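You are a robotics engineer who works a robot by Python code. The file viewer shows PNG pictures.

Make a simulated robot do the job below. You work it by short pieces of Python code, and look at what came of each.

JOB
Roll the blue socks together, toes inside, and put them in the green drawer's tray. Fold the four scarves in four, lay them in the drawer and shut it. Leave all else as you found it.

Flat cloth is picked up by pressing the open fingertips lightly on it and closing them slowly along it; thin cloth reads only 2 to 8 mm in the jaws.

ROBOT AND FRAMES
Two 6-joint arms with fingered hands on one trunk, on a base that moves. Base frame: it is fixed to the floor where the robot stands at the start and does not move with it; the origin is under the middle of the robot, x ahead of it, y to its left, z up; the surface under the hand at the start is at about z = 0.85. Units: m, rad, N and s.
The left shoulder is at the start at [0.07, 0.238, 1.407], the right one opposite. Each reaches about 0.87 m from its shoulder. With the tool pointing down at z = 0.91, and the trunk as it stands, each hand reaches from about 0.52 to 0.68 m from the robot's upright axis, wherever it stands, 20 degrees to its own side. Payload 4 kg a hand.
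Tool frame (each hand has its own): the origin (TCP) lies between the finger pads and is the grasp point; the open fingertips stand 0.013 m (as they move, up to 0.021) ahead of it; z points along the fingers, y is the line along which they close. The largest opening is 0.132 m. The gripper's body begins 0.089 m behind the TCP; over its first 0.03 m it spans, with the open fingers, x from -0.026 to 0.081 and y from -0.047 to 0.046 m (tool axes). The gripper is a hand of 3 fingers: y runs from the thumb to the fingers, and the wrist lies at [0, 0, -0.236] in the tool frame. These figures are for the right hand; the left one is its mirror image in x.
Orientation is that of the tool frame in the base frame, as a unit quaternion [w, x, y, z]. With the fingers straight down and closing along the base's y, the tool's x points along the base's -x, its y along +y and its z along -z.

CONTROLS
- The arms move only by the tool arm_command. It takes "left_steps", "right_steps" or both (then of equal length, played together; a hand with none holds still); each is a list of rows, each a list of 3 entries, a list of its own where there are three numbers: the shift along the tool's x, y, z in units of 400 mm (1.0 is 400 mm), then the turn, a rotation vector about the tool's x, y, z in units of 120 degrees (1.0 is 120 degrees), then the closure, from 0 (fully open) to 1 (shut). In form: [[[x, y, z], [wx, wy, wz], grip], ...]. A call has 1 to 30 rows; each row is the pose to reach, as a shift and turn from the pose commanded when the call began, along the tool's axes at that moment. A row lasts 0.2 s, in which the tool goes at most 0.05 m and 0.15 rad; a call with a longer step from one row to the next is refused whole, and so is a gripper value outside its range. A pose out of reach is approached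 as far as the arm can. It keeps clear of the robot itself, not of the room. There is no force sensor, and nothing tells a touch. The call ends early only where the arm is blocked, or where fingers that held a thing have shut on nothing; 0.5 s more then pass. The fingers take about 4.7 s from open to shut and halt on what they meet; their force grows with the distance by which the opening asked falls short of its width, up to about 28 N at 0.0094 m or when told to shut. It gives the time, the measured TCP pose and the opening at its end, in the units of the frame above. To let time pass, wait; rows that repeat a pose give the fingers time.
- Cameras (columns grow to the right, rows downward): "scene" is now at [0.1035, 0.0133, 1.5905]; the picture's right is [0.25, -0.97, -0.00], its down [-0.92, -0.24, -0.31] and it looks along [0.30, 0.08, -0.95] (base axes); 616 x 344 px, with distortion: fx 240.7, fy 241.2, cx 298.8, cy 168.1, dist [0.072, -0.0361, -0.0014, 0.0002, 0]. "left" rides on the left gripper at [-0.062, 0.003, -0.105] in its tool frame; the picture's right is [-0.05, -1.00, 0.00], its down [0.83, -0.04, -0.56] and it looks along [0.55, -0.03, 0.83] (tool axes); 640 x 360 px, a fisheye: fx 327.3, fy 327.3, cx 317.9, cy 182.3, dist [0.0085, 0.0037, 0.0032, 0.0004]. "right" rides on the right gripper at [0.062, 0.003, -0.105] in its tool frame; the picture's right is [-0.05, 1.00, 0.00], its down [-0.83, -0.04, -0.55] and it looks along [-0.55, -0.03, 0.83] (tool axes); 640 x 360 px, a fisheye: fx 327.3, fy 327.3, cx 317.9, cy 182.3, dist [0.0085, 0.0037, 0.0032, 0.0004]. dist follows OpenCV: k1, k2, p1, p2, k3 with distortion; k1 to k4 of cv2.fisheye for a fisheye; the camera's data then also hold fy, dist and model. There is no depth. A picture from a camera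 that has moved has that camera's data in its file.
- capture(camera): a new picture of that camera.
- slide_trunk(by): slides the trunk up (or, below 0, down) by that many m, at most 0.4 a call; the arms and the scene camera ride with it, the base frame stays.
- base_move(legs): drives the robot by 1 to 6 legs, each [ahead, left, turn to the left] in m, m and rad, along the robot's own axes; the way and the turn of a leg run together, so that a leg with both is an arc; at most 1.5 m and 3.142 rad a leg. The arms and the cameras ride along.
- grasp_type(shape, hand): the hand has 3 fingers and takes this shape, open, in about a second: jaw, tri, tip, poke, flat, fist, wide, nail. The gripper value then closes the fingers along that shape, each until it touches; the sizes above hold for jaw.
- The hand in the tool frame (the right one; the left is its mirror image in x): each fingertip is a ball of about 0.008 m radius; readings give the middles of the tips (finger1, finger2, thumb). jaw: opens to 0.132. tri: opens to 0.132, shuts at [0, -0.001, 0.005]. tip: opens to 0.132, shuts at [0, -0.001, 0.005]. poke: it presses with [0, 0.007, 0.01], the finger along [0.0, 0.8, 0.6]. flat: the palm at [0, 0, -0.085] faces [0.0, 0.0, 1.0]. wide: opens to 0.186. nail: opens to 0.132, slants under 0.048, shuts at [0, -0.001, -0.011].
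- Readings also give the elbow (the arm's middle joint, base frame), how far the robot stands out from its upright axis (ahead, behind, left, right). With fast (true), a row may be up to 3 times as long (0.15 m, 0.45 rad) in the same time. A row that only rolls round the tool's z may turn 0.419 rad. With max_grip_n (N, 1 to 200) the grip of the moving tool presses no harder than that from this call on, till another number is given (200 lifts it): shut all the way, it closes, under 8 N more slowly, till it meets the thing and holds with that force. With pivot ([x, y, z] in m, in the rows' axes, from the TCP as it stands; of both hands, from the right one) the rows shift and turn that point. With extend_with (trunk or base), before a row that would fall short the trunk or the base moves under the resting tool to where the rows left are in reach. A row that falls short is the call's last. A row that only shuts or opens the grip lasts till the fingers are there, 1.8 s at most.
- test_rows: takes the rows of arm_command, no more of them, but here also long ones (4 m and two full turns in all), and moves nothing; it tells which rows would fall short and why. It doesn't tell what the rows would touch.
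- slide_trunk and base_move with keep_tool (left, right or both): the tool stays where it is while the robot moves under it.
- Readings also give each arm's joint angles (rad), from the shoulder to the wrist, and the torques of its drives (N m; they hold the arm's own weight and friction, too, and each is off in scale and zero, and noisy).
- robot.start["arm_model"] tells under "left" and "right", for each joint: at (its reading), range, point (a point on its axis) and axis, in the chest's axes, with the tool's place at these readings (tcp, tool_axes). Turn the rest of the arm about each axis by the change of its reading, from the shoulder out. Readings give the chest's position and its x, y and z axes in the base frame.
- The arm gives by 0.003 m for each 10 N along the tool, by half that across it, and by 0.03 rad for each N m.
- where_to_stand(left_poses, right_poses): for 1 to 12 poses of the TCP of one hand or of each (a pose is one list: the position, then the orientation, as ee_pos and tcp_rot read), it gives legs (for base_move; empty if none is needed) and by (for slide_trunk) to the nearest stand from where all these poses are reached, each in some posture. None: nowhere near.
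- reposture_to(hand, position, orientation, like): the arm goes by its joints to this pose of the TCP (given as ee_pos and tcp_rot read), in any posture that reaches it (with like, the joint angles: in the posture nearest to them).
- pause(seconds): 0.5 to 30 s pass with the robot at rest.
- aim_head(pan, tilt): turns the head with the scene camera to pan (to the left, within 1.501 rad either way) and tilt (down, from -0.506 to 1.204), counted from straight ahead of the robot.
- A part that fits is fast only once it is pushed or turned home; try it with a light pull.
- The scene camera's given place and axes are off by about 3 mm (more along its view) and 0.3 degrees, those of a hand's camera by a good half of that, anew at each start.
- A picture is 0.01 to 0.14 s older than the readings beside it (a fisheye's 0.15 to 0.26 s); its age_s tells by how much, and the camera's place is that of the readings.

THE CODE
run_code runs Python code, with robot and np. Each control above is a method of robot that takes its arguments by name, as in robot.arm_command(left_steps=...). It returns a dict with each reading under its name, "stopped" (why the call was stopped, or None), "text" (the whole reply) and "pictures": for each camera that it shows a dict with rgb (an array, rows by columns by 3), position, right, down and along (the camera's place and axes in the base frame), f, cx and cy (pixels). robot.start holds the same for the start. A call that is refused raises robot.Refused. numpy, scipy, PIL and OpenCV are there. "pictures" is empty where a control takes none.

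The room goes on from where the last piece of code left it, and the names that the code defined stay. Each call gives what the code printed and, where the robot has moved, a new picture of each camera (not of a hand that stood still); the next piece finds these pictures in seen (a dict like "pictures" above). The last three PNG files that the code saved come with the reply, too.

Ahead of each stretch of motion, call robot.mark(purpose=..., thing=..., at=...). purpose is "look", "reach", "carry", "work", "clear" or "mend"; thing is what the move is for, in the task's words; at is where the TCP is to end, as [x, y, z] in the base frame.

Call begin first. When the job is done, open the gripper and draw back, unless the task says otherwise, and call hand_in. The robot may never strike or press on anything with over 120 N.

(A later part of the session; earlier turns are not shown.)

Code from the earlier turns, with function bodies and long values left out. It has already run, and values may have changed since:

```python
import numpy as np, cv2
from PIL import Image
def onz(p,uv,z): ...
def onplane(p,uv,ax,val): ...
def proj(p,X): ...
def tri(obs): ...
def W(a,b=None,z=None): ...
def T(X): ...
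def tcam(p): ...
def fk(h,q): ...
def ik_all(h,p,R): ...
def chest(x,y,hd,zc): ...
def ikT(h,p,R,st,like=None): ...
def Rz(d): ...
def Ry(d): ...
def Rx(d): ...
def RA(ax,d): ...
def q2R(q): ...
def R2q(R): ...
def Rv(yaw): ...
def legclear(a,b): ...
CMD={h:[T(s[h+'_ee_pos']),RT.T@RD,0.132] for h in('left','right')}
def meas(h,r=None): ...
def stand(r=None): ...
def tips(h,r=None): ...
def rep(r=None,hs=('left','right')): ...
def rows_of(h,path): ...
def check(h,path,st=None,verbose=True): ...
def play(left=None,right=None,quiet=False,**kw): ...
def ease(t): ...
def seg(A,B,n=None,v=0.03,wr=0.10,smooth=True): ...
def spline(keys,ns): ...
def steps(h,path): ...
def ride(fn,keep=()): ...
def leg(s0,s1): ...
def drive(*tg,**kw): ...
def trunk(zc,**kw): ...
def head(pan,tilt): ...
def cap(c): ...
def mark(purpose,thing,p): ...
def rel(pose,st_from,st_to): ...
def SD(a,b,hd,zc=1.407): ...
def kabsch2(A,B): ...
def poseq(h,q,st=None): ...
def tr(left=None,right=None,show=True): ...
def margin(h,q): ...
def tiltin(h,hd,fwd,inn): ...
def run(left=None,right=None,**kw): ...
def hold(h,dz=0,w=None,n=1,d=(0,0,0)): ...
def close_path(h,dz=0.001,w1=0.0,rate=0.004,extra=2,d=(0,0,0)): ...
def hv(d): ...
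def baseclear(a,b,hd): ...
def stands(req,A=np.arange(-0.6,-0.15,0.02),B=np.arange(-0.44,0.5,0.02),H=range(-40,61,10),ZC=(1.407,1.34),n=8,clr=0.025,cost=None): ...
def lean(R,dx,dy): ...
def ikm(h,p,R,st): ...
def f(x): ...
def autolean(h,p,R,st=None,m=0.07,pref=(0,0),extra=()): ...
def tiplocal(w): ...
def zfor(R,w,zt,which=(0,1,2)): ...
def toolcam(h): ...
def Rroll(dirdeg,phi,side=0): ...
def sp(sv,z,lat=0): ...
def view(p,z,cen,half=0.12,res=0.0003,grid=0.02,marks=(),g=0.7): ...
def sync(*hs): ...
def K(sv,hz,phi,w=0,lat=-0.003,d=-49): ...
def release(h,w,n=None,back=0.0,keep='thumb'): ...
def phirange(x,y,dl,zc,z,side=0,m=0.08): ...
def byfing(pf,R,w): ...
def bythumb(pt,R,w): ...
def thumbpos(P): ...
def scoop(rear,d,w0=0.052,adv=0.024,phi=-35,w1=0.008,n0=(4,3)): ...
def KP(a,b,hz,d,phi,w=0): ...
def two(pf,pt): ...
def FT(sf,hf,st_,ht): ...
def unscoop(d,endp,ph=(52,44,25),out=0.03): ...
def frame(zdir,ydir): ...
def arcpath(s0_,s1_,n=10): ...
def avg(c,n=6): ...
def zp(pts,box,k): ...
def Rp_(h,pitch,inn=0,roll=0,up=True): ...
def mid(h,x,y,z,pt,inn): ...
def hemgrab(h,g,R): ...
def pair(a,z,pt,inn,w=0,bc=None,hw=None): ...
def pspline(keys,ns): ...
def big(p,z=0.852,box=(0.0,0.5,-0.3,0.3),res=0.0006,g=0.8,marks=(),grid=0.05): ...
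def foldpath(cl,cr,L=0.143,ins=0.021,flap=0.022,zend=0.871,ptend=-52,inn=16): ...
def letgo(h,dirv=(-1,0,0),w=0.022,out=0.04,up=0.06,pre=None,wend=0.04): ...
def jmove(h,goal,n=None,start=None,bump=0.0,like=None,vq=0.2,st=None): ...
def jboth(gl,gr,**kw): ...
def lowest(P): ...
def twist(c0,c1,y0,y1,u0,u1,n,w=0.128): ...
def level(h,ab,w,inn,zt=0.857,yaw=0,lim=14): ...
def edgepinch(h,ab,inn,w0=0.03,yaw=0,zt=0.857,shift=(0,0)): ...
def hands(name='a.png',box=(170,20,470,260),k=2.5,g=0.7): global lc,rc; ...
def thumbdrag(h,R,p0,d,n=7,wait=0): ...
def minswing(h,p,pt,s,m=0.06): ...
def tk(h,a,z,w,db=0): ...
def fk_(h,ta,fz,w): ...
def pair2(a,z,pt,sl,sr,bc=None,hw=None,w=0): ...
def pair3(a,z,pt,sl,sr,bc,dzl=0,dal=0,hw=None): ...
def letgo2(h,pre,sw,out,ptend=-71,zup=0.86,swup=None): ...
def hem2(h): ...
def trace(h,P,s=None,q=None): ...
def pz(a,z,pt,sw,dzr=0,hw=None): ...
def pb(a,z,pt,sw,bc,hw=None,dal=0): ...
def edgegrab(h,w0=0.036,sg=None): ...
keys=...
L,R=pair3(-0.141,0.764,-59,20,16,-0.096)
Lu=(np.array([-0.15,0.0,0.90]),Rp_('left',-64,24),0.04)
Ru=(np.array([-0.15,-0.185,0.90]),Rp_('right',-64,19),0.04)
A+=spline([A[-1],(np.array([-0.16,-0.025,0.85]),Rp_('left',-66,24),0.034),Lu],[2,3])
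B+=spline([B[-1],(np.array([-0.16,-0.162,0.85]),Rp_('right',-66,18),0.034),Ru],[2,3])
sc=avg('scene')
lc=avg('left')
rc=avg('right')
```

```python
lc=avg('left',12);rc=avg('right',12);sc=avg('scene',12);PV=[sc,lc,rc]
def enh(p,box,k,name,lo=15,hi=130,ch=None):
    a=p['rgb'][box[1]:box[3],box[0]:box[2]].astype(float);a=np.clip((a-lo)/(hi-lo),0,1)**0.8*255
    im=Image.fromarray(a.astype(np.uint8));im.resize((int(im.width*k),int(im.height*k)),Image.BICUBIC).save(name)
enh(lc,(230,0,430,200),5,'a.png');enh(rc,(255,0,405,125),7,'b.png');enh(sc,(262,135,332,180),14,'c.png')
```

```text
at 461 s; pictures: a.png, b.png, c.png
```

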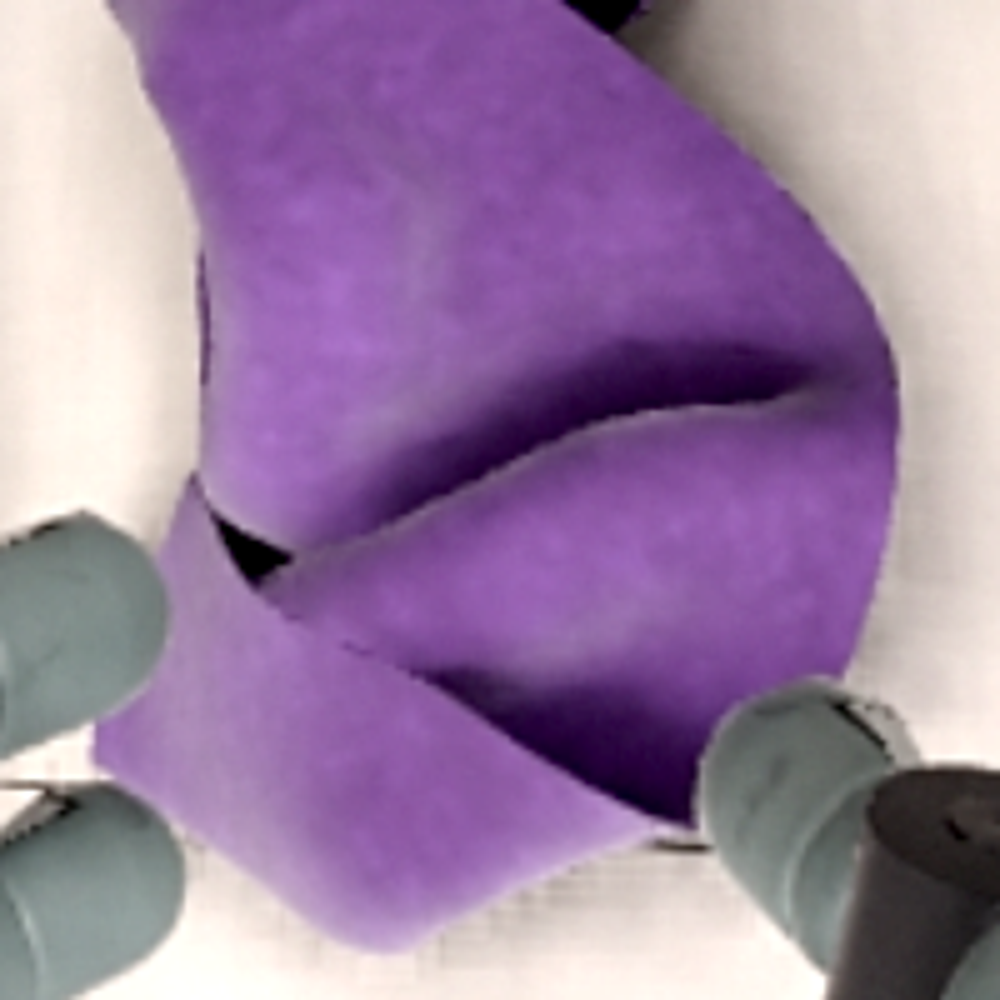

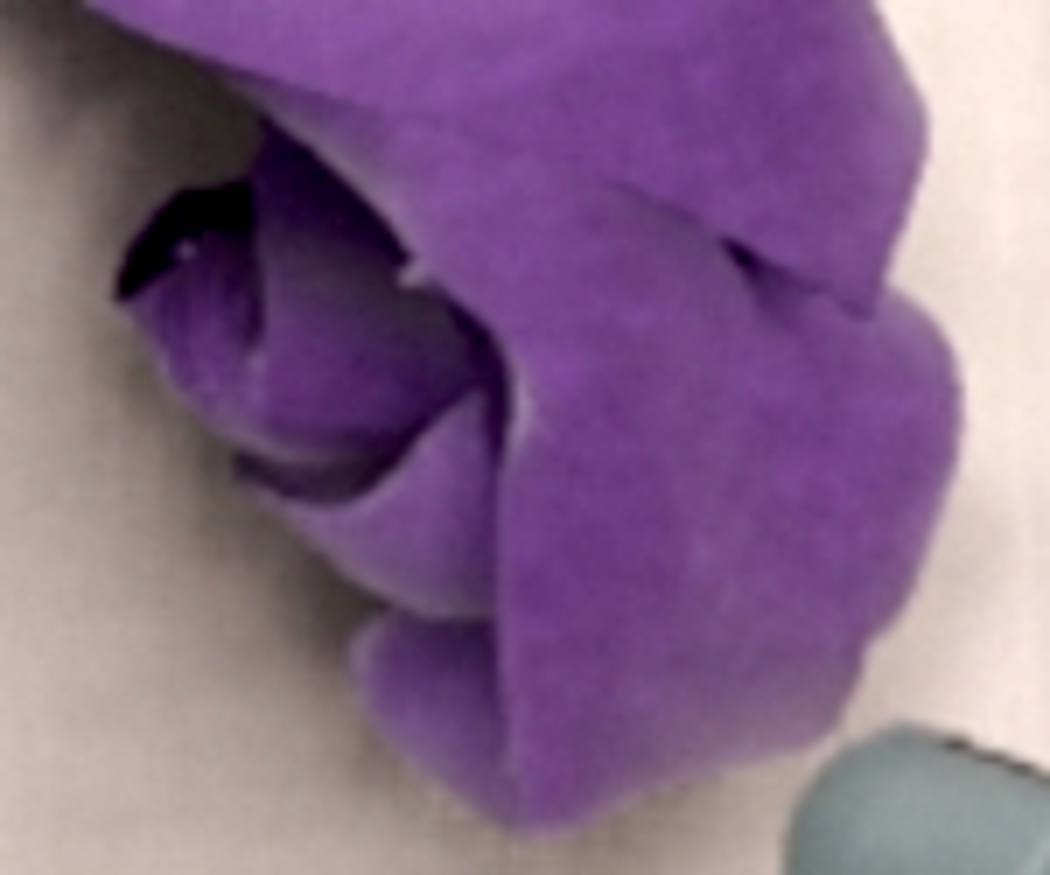

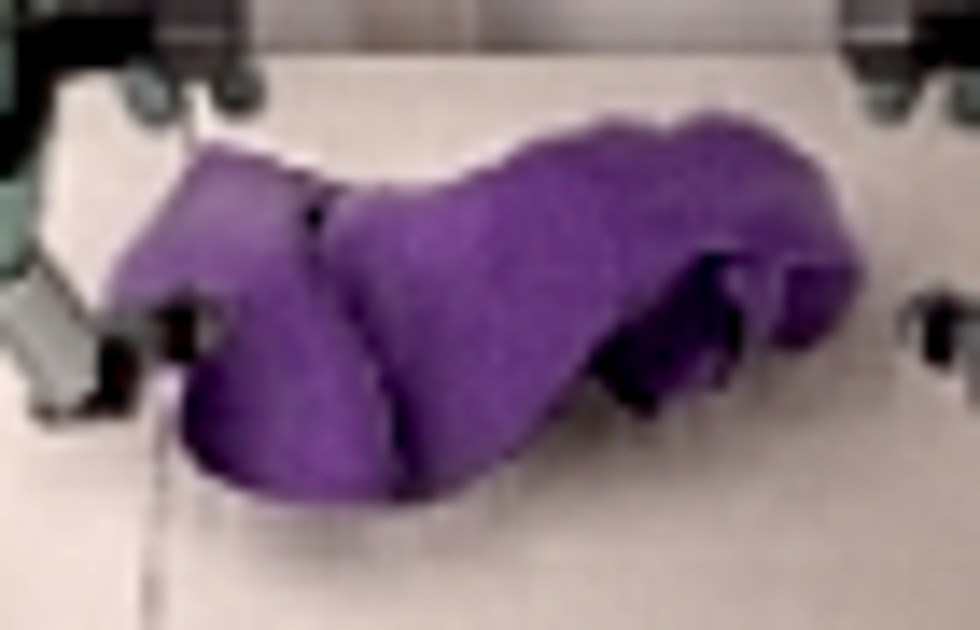

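```python
ul=zp([(193,473),(95,750),(255,560),(385,950),(895,400)],(230,0,430,200),5)
us=zp([(335,185),(205,143),(315,215),(105,295),(400,500)],(262,135,332,180),14)
for a_,b_ in zip(ul,us): print(tri([(lc,a_),(sc,b_)]))
print(lc['position'],rc['position'],sc['position'])
for z in (0.852,0.865,0.88,0.895): print(z,onz(lc,ul[:2],z).round(3).tolist(),((proj(sc,onz(lc,ul[:2],z))-[262,135]+.5)*14).round().tolist())
```

```text
(array([ 0.4124, -0.3333,  0.895 ]), [array([1.8, 1.6]), array([ 0.3, -0.3])])
(array([ 0.4542, -0.2908,  0.8625]), [array([-0.1, -0.2]), array([-0.,  0.])])
(array([ 0.4184, -0.3242,  0.8715]), [array([-0.9, -1.3]), array([-0.3,  0.2])])
(array([ 0.394 , -0.2648,  0.8671]), [array([ 0.5, -1.5]), array([-0.3, -0.1])])
(array([ 0.3215, -0.35  ,  0.8671]), [array([-0.8, -2.3]), array([-0.4,  0.2])])
[ 0.2838 -0.3129  1.0905] [ 0.2851 -0.4625  1.0889] [-0.2038 -0.3846  1.6218]
0.852 [[0.443, -0.339, 0.852], [0.462, -0.29, 0.852]] [[369.0, 197.0], [205.0, 147.0]]
0.865 [[0.434, -0.338, 0.865], [0.452, -0.291, 0.865]] [[362.0, 191.0], [204.0, 143.0]]
0.88 [[0.424, -0.336, 0.88], [0.441, -0.292, 0.88]] [[353.0, 183.0], [203.0, 138.0]]
0.895 [[0.414, -0.334, 0.895], [0.43, -0.294, 0.895]] [[344.0, 176.0], [202.0, 133.0]]
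at 461 s; pictures: none, as the robot has not moved
```

```python
def Ry_(h,yaw,pitch,roll=0): return Rz(yaw)@Ry(-pitch)@Rx(roll)@frame([1,0,0],[0,0,1])
s=SD(-0.33,-0.27,0,1.42)
for yaw in (45,60,75,90):
  print(yaw,[(pt,[round(float(ikT('right',np.array(p),Ry_('right',yaw,pt),s)[1]),2) for p in ((0.41,-0.385,0.94),(0.43,-0.325,0.87))]) for pt in (-25,-40,-55)])
```

```text
45 [(-25, [-9.0, -9.0]), (-40, [0.14, -9.0]), (-55, [-9.0, -9.0])]
60 [(-25, [-9.0, -9.0]), (-40, [-9.0, -9.0]), (-55, [-9.0, -9.0])]
75 [(-25, [-9.0, -9.0]), (-40, [-9.0, -9.0]), (-55, [-9.0, -9.0])]
90 [(-25, [-9.0, -9.0]), (-40, [-9.0, -9.0]), (-55, [-9.0, -9.0])]
at 461 s; pictures: none, as the robot has not moved
```

```python
def colclear(a,b,hd):
    "column's box against the open drawer and its handle"
    pts=np.array([[x,y] for x in (-0.055,) for y in np.linspace(-0.1,0.1,9)]+[[x,y] for x in np.linspace(-0.2,-0.055,5) for y in (-0.1,0.1)])
    Pw=pts@Rz(hd)[:2,:2].T+[a,b];d=9
    for (a0,a1,b0,b1) in ((-0.316,0,-0.245,0.245),(-0.362,-0.3,-0.072,0.072)):
        d=min(d,np.hypot(np.maximum(np.maximum(a0-Pw[:,0],Pw[:,0]-a1),0),np.maximum(np.maximum(b0-Pw[:,1],Pw[:,1]-b1),0)).min())
    return d
for yaw,pt in ((45,-35),(60,-35),(75,-35),(60,-50)):
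  out=[]
  for a0 in (-0.30,-0.28):
    for b0 in (-0.39,-0.33,-0.27,-0.21):
      for hd in (0,10,20):
        if baseclear(a0,b0,hd)<0.025 or colclear(a0,b0,hd)<0.03: continue
        for zc in (1.36,1.30,1.24):
            m=min(ikT('right',np.array(p),Ry_('right',yaw,pt),SD(a0,b0,hd,zc))[1] for p in ((0.41,-0.385,0.94),(0.43,-0.325,0.87)))
            if m>0.05: out.append((round(float(m),2),a0,b0,hd,zc))
  print(yaw,pt,sorted(out,reverse=True)[:8])
```

```text
45 -35 [(0.91, -0.3, -0.27, 20, 1.3), (0.87, -0.3, -0.21, 10, 1.24), (0.85, -0.3, -0.21, 10, 1.3), (0.83, -0.3, -0.27, 20, 1.36), (0.79, -0.3, -0.27, 20, 1.24), (0.78, -0.3, -0.33, 20, 1.24), (0.76, -0.3, -0.33, 20, 1.3), (0.75, -0.28, -0.33, 20, 1.3)]
60 -35 [(0.91, -0.28, -0.33, 20, 1.3), (0.89, -0.3, -0.27, 20, 1.24), (0.86, -0.28, -0.33, 20, 1.24), (0.84, -0.3, -0.33, 20, 1.24), (0.83, -0.3, -0.27, 20, 1.3), (0.83, -0.3, -0.33, 20, 1.3), (0.77, -0.3, -0.39, 20, 1.24), (0.73, -0.3, -0.39, 20, 1.3)]
75 -35 [(0.66, -0.28, -0.33, 20, 1.3), (0.66, -0.28, -0.33, 20, 1.24), (0.64, -0.28, -0.39, 20, 1.24), (0.64, -0.3, -0.33, 20, 1.24), (0.64, -0.3, -0.39, 20, 1.24), (0.63, -0.3, -0.27, 20, 1.24), (0.62, -0.28, -0.39, 20, 1.3), (0.53, -0.28, -0.33, 10, 1.24)]
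60 -50 [(0.74, -0.28, -0.33, 20, 1.36), (0.67, -0.3, -0.27, 20, 1.3), (0.64, -0.3, -0.27, 20, 1.36), (0.64, -0.3, -0.33, 20, 1.3), (0.63, -0.28, -0.33, 20, 1.3), (0.63, -0.3, -0.39, 20, 1.3), (0.62, -0.28, -0.39, 20, 1.36), (0.61, -0.28, -0.39, 20, 1.3)]
at 461 s; pictures: none, as the robot has not moved
```

```python
for st_ in ((-0.29,-0.33,20),(-0.29,-0.33,25),(-0.30,-0.30,25)):
  print(st_,round(baseclear(*st_),3),round(colclear(*st_),3))
  for zc in (1.42,1.38,1.34):
    print('  ',zc,[(yaw,pt,[round(float(ikT('right',np.array(p),Ry_('right',yaw,pt),SD(*st_,zc))[1]),2) for p in ((0.41,-0.385,0.94),(0.43,-0.325,0.865))]) for yaw,pt in ((60,-30),(60,-45),(75,-30),(75,-45),(90,-35))])
```

```text
(-0.29, -0.33, 20) 0.053 0.061
   1.42 [(60, -30, [0.76, -9.0]), (60, -45, [0.86, 0.27]), (75, -30, [0.38, -9.0]), (75, -45, [0.6, -9.0]), (90, -35, [-9.0, -9.0])]
   1.38 [(60, -30, [0.93, 0.42]), (60, -45, [0.88, 0.56]), (75, -30, [0.62, -9.0]), (75, -45, [0.72, 0.1]), (90, -35, [0.15, -9.0])]
   1.34 [(60, -30, [1.06, 0.66]), (60, -45, [0.81, 0.74]), (75, -30, [0.78, 0.21]), (75, -45, [0.66, 0.45]), (90, -35, [0.44, -9.0])]
(-0.29, -0.33, 25) 0.048 0.068
   1.42 [(60, -30, [0.85, 0.22]), (60, -45, [0.95, 0.46]), (75, -30, [0.52, -9.0]), (75, -45, [0.72, -9.0]), (90, -35, [-9.0, -9.0])]
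   1.38 [(60, -30, [1.0, 0.56]), (60, -45, [0.96, 0.69]), (75, -30, [0.72, -9.0]), (75, -45, [0.78, 0.37]), (90, -35, [0.38, -9.0])]
   1.34 [(60, -30, [1.08, 0.77]), (60, -45, [0.9, 0.85]), (75, -30, [0.87, 0.41]), (75, -45, [0.72, 0.6]), (90, -35, [0.55, -9.0])]
(-0.3, -0.3, 25) 0.045 0.064
   1.42 [(60, -30, [0.77, 0.02]), (60, -45, [0.89, 0.38]), (75, -30, [0.38, -9.0]), (75, -45, [0.63, -9.0]), (90, -35, [-9.0, -9.0])]
   1.38 [(60, -30, [0.93, 0.48]), (60, -45, [0.97, 0.63]), (75, -30, [0.62, -9.0]), (75, -45, [0.76, 0.25]), (90, -35, [0.18, -9.0])]
   1.34 [(60, -30, [1.07, 0.71]), (60, -45, [0.91, 0.81]), (75, -30, [0.78, 0.29]), (75, -45, [0.72, 0.52]), (90, -35, [0.45, -9.0])]
at 461 s; pictures: none, as the robot has not moved
```

```python
mark('reach','purple scarf',[0.43,-0.325,0.87])
drive((-0.29,-0.33,25))
PV.append(avg('right'))
g_=(np.array([0.405,-0.375,0.935]),Ry_('right',60,-45),0.04)
B=jmove('right',g_,bump=0.01);print(lowest(B),len(B));trace('right',B)
run(right=B)
rc=avg('right',10);sc=avg('scene',10);PV+=[rc,sc]
enh(rc,(170,0,470,260),4,'a.png')
```

```text
t 463.0 stopped None stand -0.291 -0.329 25.0 z1.420
  left p [0.2744 0.0297 0.9799] err mm [-0.1  1.2 -0.2] rot err [ 0.1  0.  -0.1] w 0.0386 tipz [0.9922 0.9827 0.9641] 
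     q [0.51, -0.122, 0.0, 1.215, 0.307, -1.278, -0.087] tq [10.42, -1.52, 0.55, 8.23, 0.42, 0.37, 0.0]
  right p [ 0.354  -0.1403  0.9799] err mm [ 0.5 -2.   0.3] rot err [-0.2  0.1 -0.2] w 0.0393 tipz [0.9909 0.9847 0.9644] 
     q [0.503, -0.134, 0.0, 1.248, 0.201, -1.299, -0.045] tq [13.93, -2.71, 0.17, 7.12, 0.31, 0.34, 0.02]
0.904 9
right 0.24/1 0.34/1 0.47/1 0.61/1 0.75/1 0.90/1 0.96/5 0.96/3 0.96/3
t 466.0 stopped None stand -0.291 -0.330 25.0 z1.420
  right p [ 0.4041 -0.3773  0.9357] err mm [-0.9 -2.3  0.7] rot err [-0.2  0.1  0. ] w 0.0393 tipz [0.9515 0.9525 0.9131] 
     q [0.22, 0.459, 0.0, 1.279, 1.054, -0.984, -0.939] tq [10.32, 6.15, 0.27, 6.14, 0.51, 0.41, 0.01]
at 466 s; pictures: scene, right, left, a.png
```

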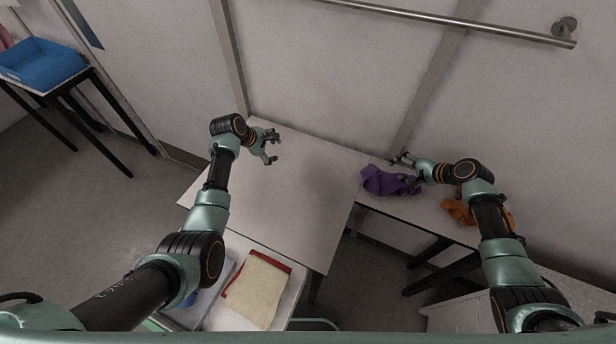

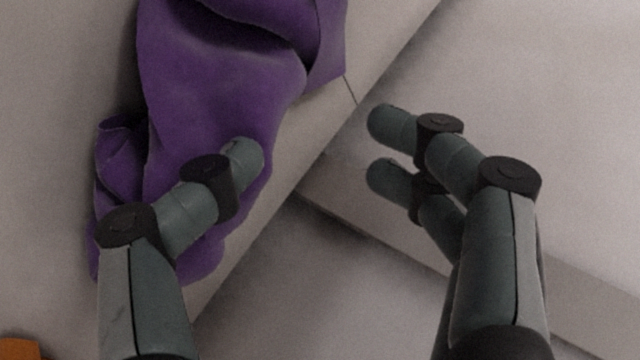

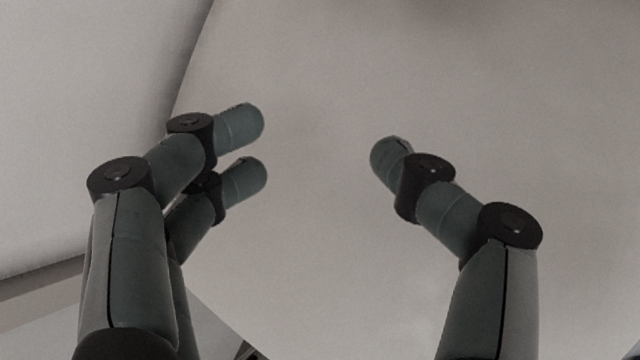

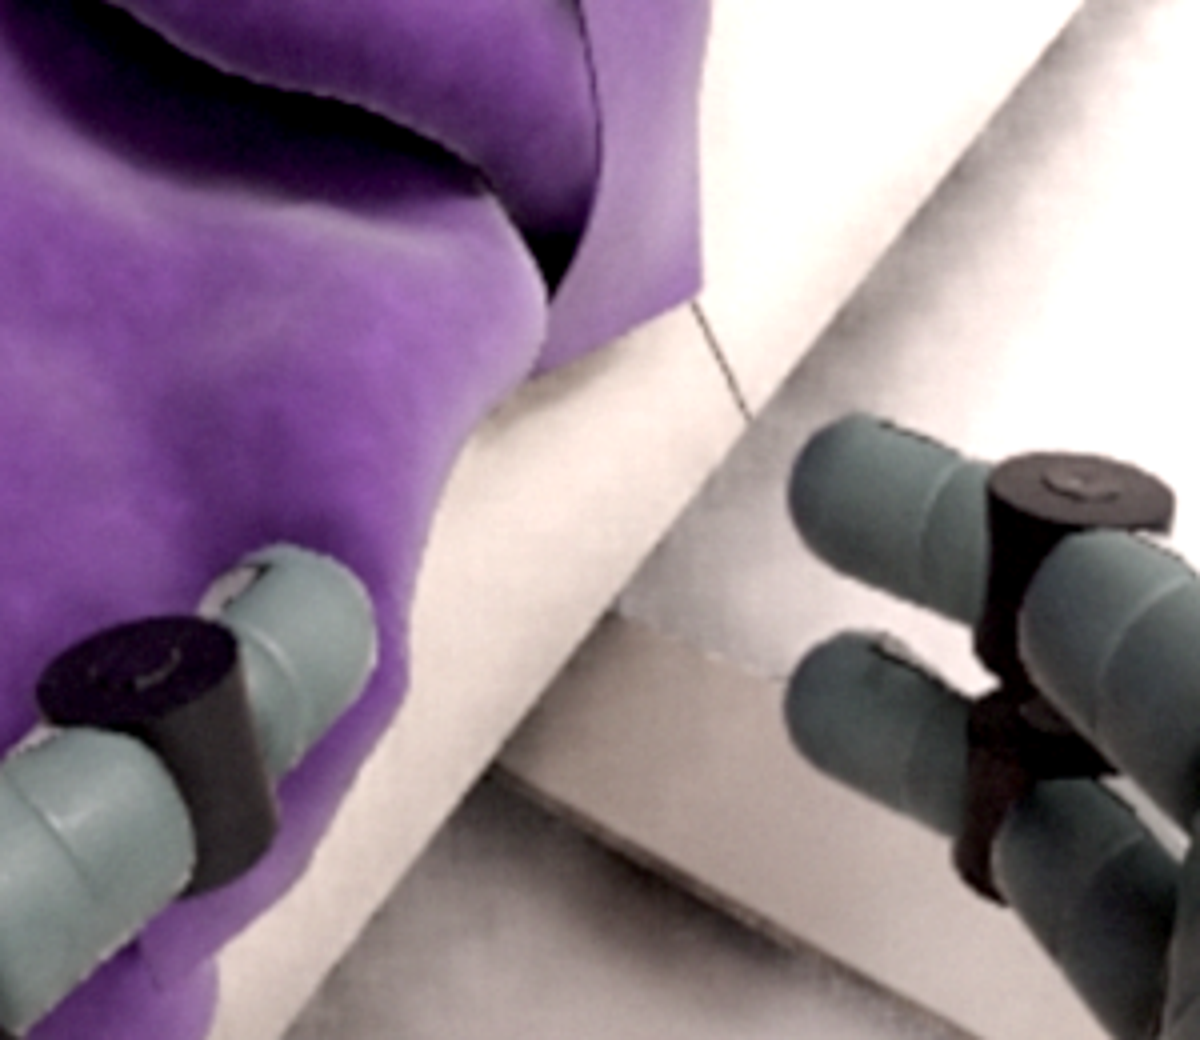

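```python
print(tri([(PV[2],(378.9,45.3)),(rc,(209.6,246.6))]))
print(tri([(PV[1],(248.5,151.5)),(rc,(344.6,73.5))]))
enh(rc,(80,100,300,300),5,'a.png',10,110)
enh(PV[3],(200,200,440,360),4,'b.png',10,130)
enh(sc,(350,155,430,205),12,'c.png')
```

```text
(array([ 0.4155, -0.4291,  0.9062]), [array([-1.4,  0.7]), array([2.4, 0.6])])
(array([ 0.4551, -0.2887,  0.8605]), [array([0.6, 0.1]), array([0.4, 0.6])])
at 466 s; pictures: a.png, b.png, c.png
```

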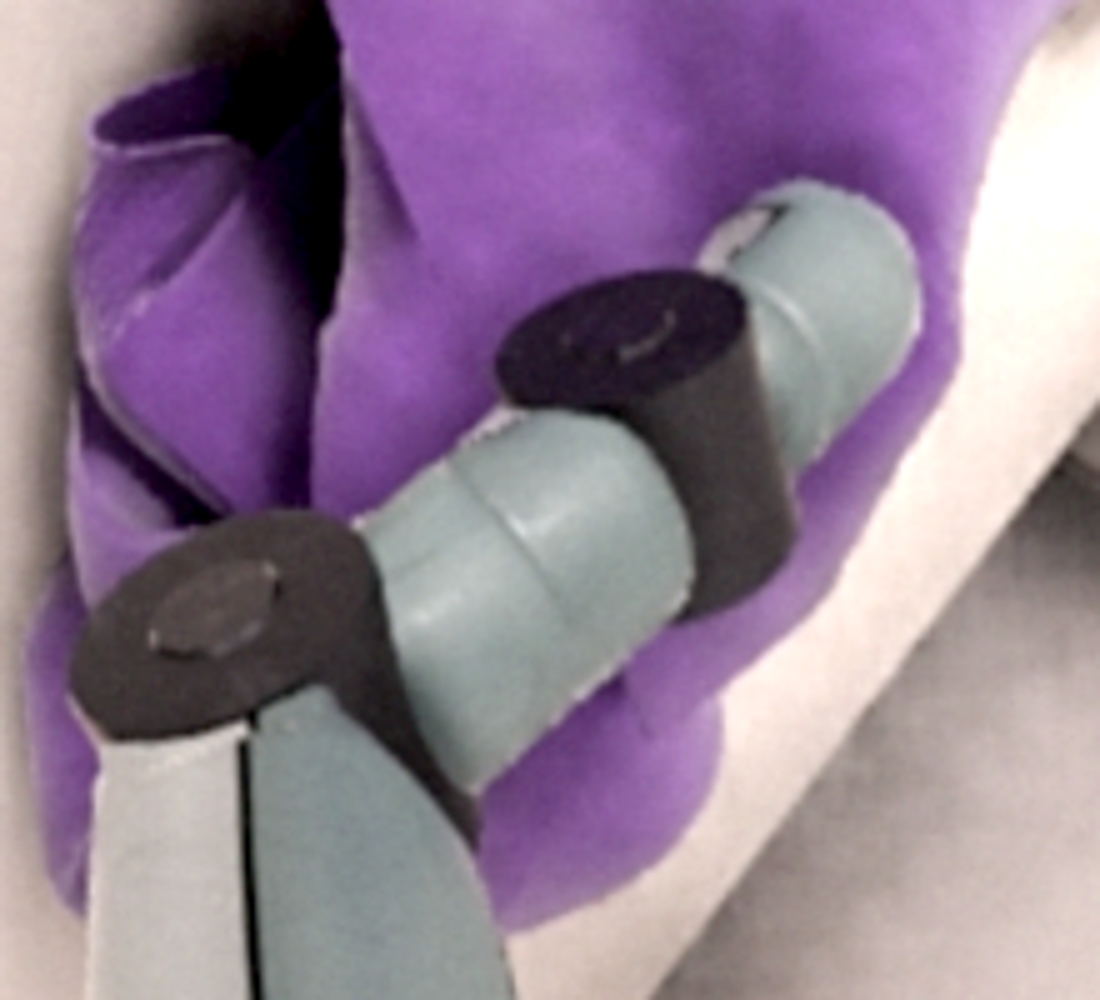

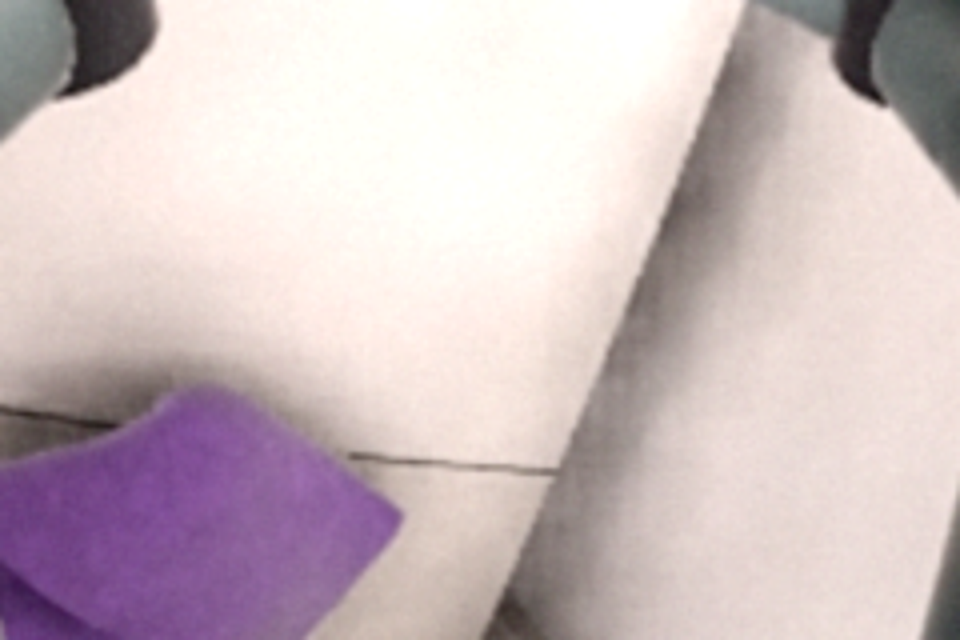

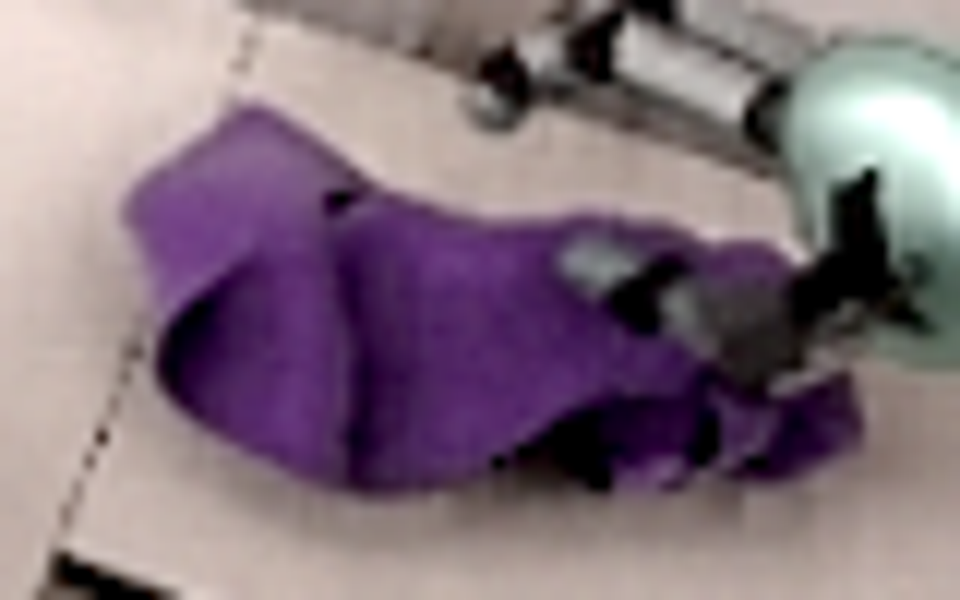

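```python
tipc=np.array([0.4155,-0.429,0.906])
for yaw in (70,80,90,100):
  print(yaw,[(pt,[round(float(ikT('right',bythumb(p,Ry_('right',yaw,pt),0.03)[0],Ry_('right',yaw,pt),stand())[1]),2) for p in (tipc+[0,-0.03,0.02],tipc+[0,0.01,-0.012])]) for pt in (-35,-45,-55,-65)])
```

```text
70 [(-35, [0.61, 0.49]), (-45, [0.71, 0.61]), (-55, [0.76, 0.65]), (-65, [0.66, 0.63])]
80 [(-35, [0.32, 0.09]), (-45, [0.51, 0.38]), (-55, [0.62, 0.49]), (-65, [0.6, 0.52])]
90 [(-35, [-9.0, -9.0]), (-45, [0.2, -9.0]), (-55, [0.43, 0.26]), (-65, [0.54, 0.38])]
100 [(-35, [-9.0, -9.0]), (-45, [-9.0, -9.0]), (-55, [0.15, -9.0]), (-65, [0.41, 0.19])]
at 466 s; pictures: none, as the robot has not moved
```

```python
RC=Ry_('right',85,-55)
g_=bythumb(tipc+[-0.002,-0.028,0.016],RC,0.034)
B=jmove('right',g_,bump=0.012);print(lowest(B),len(B));trace('right',B)
run(right=B)
rc=avg('right',10);sc=avg('scene',10);PV+=[rc,sc]
enh(rc,(150,0,450,260),4,'a.png',10,120);print(proj(rc,[tipc]))
```

```text
0.907 5
right 0.91/3 0.84/3 0.74/3 0.62/3 0.54/3
t 467.4 stopped None stand -0.290 -0.331 25.0 z1.420
  right p [ 0.4151 -0.441   0.9408] err mm [-0.  -2.1  1.2] rot err [ 0.   0.1 -0.3] w 0.034 tipz [0.9504 0.9507 0.922 ] 
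     q [0.518, 0.534, 0.0, 0.873, 1.072, -1.377, -1.47] tq [12.12, 7.91, 0.35, 5.5, 0.6, 0.04, -0.04]
[[296.2223 124.6647]]
at 467 s; pictures: scene, right, a.png
```

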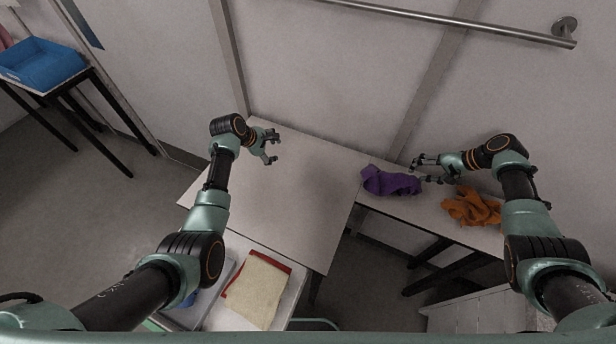

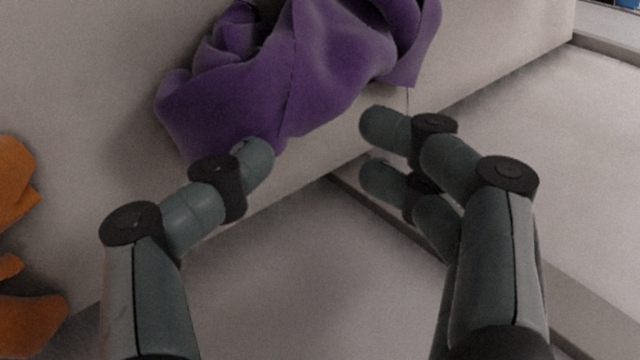

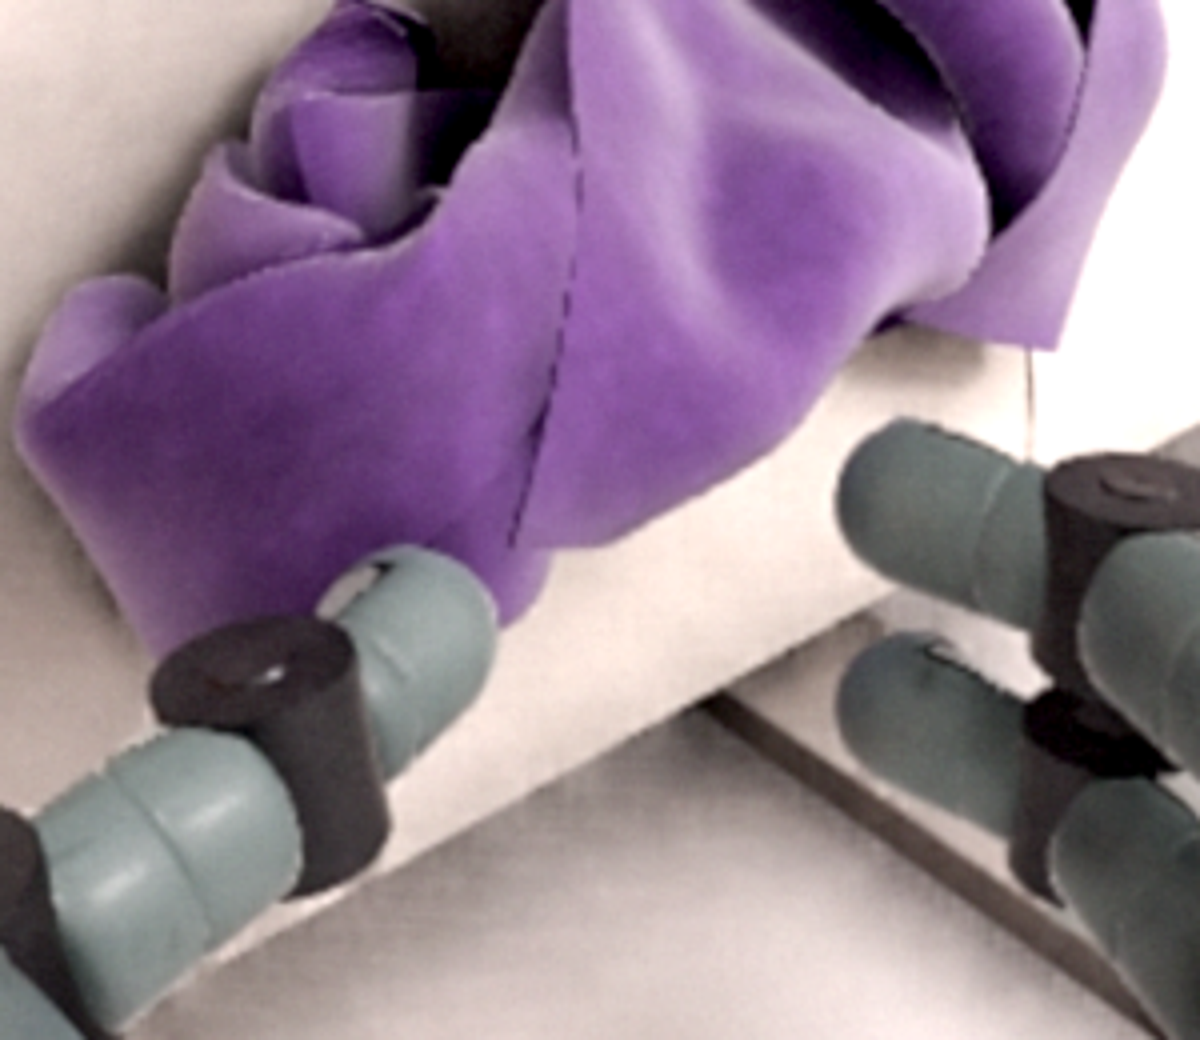

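```python
t3=(277.6,136.4)
print(tri([(PV[2],(378.9,45.3)),(rc,t3)]));print(tri([(PV[4],(209.6,246.6)),(rc,t3)]));print(tri([(PV[2],(378.9,45.3)),(PV[4],(209.6,246.6)),(rc,t3)]))
# dark gap under the edge
g2=zp([(740,255)],(255,0,405,125),7)[0];g3=zp([(537,435)],(150,0,450,260),4)[0];print(tri([(PV[2],g2),(rc,g3)]))
# back bend of the flap
print(tri([(PV[2],zp([(925,135)],(255,0,405,125),7)[0]),(rc,zp([(600,546)],(150,0,450,260),4)[0])]),tri([(PV[2],zp([(925,135)],(255,0,405,125),7)[0]),(rc,zp([(800,420)],(150,0,450,260),4)[0])]))
print(tri([(PV[2],zp([(412,275)],(255,0,405,125),7)[0]),(rc,zp([(475,148)],(150,0,450,260),4)[0])]))
print(rc['position'],PV[4]['position'],PV[2]['position'])
```

```text
(array([ 0.4376, -0.4239,  0.8737]), [array([-2.6,  1.4]), array([3.2, 2.4])])
(array([ 0.4264, -0.4326,  0.8916]), [array([-2.1, -0.5]), array([1.6, 1.3])])
(array([ 0.4258, -0.4305,  0.8928]), [array([-0.4,  5.8]), array([ 0.8, -3.2]), array([ 6. , -0.5])])
(array([ 0.4215, -0.417 ,  0.8737]), [array([-1.6,  1. ]), array([2.1, 1.5])])
(array([ 0.4569, -0.398 ,  0.8563]), [array([-5.3,  3.1]), array([6.4, 4.5])]) (array([ 0.4022, -0.4178,  0.9341]), [array([-1.6,  0.6]), array([1.7, 1.8])])
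(array([ 0.377 , -0.4235,  0.8854]), [array([-1.6,  1.5]), array([2.6, 1.5])])
[ 0.3489 -0.4929  1.0291] [ 0.3151 -0.4088  1.0127] [ 0.2851 -0.4625  1.0889]
at 467 s; pictures: none, as the robot has not moved
```

```python
def curve_tri(c1,uv,c2,poly,zs=np.arange(0.85,0.93,0.001)):
    poly=np.array(poly,float);D=np.vstack([np.linspace(poly[i],poly[i+1],40) for i in range(len(poly)-1)])
    X=np.array([onz(c1,[uv],z)[0] for z in zs]);d=np.linalg.norm(proj(c2,X)[:,None]-D[None],axis=2).min(1);i=d.argmin();return X[i].round(4),round(d[i],1)
cr1=zp([(750,402),(600,425),(450,497),(350,540)],(230,0,430,200),5)
cr4=zp([(100,0),(170,42),(250,78),(330,98),(400,122),(470,165)],(170,0,470,260),4)
for u in cr1: print(curve_tri(PV[1],u,PV[4],cr4))
Image.fromarray(np.hstack([view(c_,0.885,(0.385,-0.35),half=0.08,res=0.0003,grid=0.02,g=0.5) for c_ in (PV[1],PV[4],sc)])).save('a.png')
```

```text
(array([ 0.343 , -0.3486,  0.861 ]), np.float64(9.3))
(array([ 0.3625, -0.3437,  0.87  ]), np.float64(0.2))
(array([ 0.3812, -0.3322,  0.879 ]), np.float64(0.5))
(array([ 0.398, -0.326,  0.877]), np.float64(8.4))
at 467 s; pictures: a.png
```

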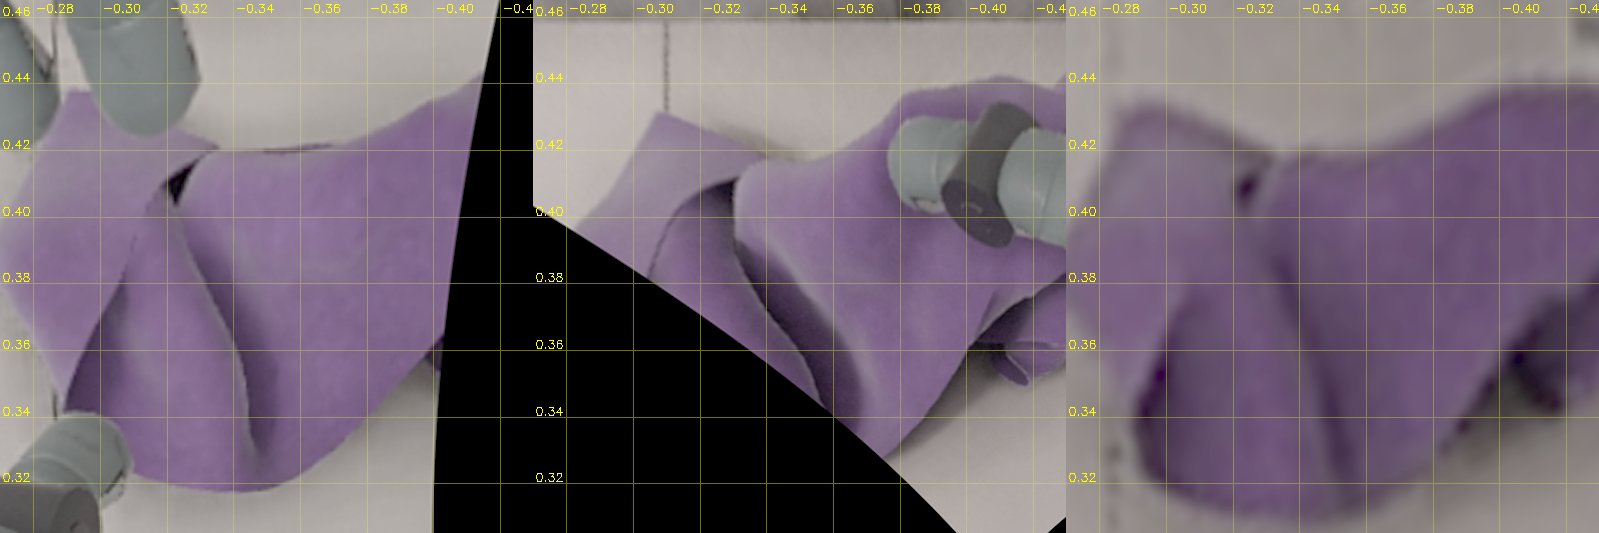

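```python
def RF(p,R=None,w=0,st=None):
    "robot-frame pose (x,y,z absolute) to table frame"
    st=st or stand();M=Rz(np.degrees(st[2]));q=M@np.array([p[0],p[1],0.])+[st[0],st[1],p[2]]
    return q if R is None else (q,M@R,w)
def FR(p,st=None):
    st=st or stand();return Rz(-np.degrees(st[2]))@(np.array(p)-[st[0],st[1],0])
RK=Ry_('right',98,-82);pk=np.array([0.362,-0.328,0.872]);print(ikT('right',pk,RK,stand()))
for z in (1.3,1.4,1.47):
  for x in (0.52,0.58):
    print(z,x,[(pt,sw,round(float(ikT('right',*RF((x,0.0,z),Rp_('right',pt,sw))[:2],stand())[1]),2),ikT('right',*RF((x,0.0,z),Rp_('right',pt,sw))[:2],stand())[2]) for pt,sw in ((-20,60),(-20,75),(-45,60),(-45,75),(-90,65),(-90,80))])
for z in (1.0,1.1):
  for x in (0.5,0.56):
    print('L',z,x,[(sw,yw,round(float(ikT('left',*RF((x,0.02,z),Rz(yw)@Rp_('left',-90,sw))[:2],stand())[1]),2)) for sw in (100,120) for yw in (-20,0,30,50)])
print(ikT('left',*RF((0.52,0.02,1.08),Rp_('left',-90,115))[:2],stand()))
```

```text
(array([ 0.5973,  0.1224,  0.    ,  0.847 ,  0.2397, -1.4218, -1.3734]), np.float64(0.5469874099785732), 3)
1.3 0.52 [(-20, 60, -0.06, 1), (-20, 75, 0.27, 1), (-45, 60, 0.04, 1), (-45, 75, 0.32, 1), (-90, 65, 0.1, 5), (-90, 80, 0.32, 5)]
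1.3 0.58 [(-20, 60, 0.1, 1), (-20, 75, 0.38, 1), (-45, 60, 0.21, 1), (-45, 75, 0.42, 1), (-90, 65, 0.16, 5), (-90, 80, 0.34, 5)]
1.4 0.52 [(-20, 60, 0.03, 1), (-20, 75, 0.39, 1), (-45, 60, 0.15, 5), (-45, 75, 0.36, 5), (-90, 65, 0.05, 5), (-90, 80, 0.29, 5)]
1.4 0.58 [(-20, 60, 0.21, 1), (-20, 75, 0.48, 1), (-45, 60, 0.26, 5), (-45, 75, 0.4, 5), (-90, 65, 0.11, 5), (-90, 80, 0.31, 5)]
1.47 0.52 [(-20, 60, 0.17, 1), (-20, 75, 0.43, 5), (-45, 60, 0.1, 5), (-45, 75, 0.32, 5), (-90, 65, 0.03, 5), (-90, 80, 0.28, 5)]
1.47 0.58 [(-20, 60, 0.32, 1), (-20, 75, 0.48, 5), (-45, 60, 0.21, 5), (-45, 75, 0.37, 5), (-90, 65, 0.09, 5), (-90, 80, 0.3, 5)]
L 1.0 0.5 [(100, -20, -9.0), (100, 0, 0.21), (100, 30, 0.27), (100, 50, 0.0), (120, -20, -9.0), (120, 0, -9.0), (120, 30, 0.19), (120, 50, 0.03)]
L 1.0 0.56 [(100, -20, -9.0), (100, 0, -9.0), (100, 30, 0.27), (100, 50, 0.04), (120, -20, -9.0), (120, 0, -9.0), (120, 30, -9.0), (120, 50, -9.0)]
L 1.1 0.5 [(100, -20, 0.05), (100, 0, 0.4), (100, 30, 0.24), (100, 50, -0.15), (120, -20, -9.0), (120, 0, 0.25), (120, 30, 0.15), (120, 50, -0.1)]
L 1.1 0.56 [(100, -20, -9.0), (100, 0, 0.38), (100, 30, 0.25), (100, 50, -0.07), (120, -20, -9.0), (120, 0, -9.0), (120, 30, 0.18), (120, 50, -0.04)]
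(array([ 0.5309, -0.0058,  0.    ,  0.5348,  1.9552, -1.7716, -0.4647]), np.float64(0.2348297966055119), 3)
at 467 s; pictures: none, as the robot has not moved
```

```python
P=spline([CMD['right'],(np.array([0.385,-0.375,0.945]),Ry_('right',92,-70),0.042),(pk+[0,0,0.035],RK,0.046),(pk,RK,0.046)],[3,3,4])
trace('right',P);print(lowest(P))
run(right=P,quiet=True)
rc=avg('right');enh(rc,(150,0,450,260),3,'a.png',10,120)
run(right=close_path('right',dz=0.002,rate=0.005))
rc=avg('right');enh(rc,(150,0,450,260),3,'b.png',10,120)
```

```text
right 0.58/5 0.52/5 0.45/5 0.43/5 0.44/5 0.46/5 0.50/5 0.53/5 0.56/5 0.55/3
0.856
t 473.2 stopped None stand -0.291 -0.330 25.0 z1.420
  right p [ 0.3616 -0.3293  0.8749] err mm [-0.4 -1.3  0.9] rot err [-0.3  0.2 -0.2] w 0.0062 tipz [0.8718 0.8718 0.8743] 
     q [0.588, 0.127, 0.0, 0.88, 0.241, -1.447, -1.367] tq [14.61, 1.82, 0.18, 6.03, 0.16, 0.03, -0.02]
at 473 s; pictures: scene, right, a.png, b.png
```

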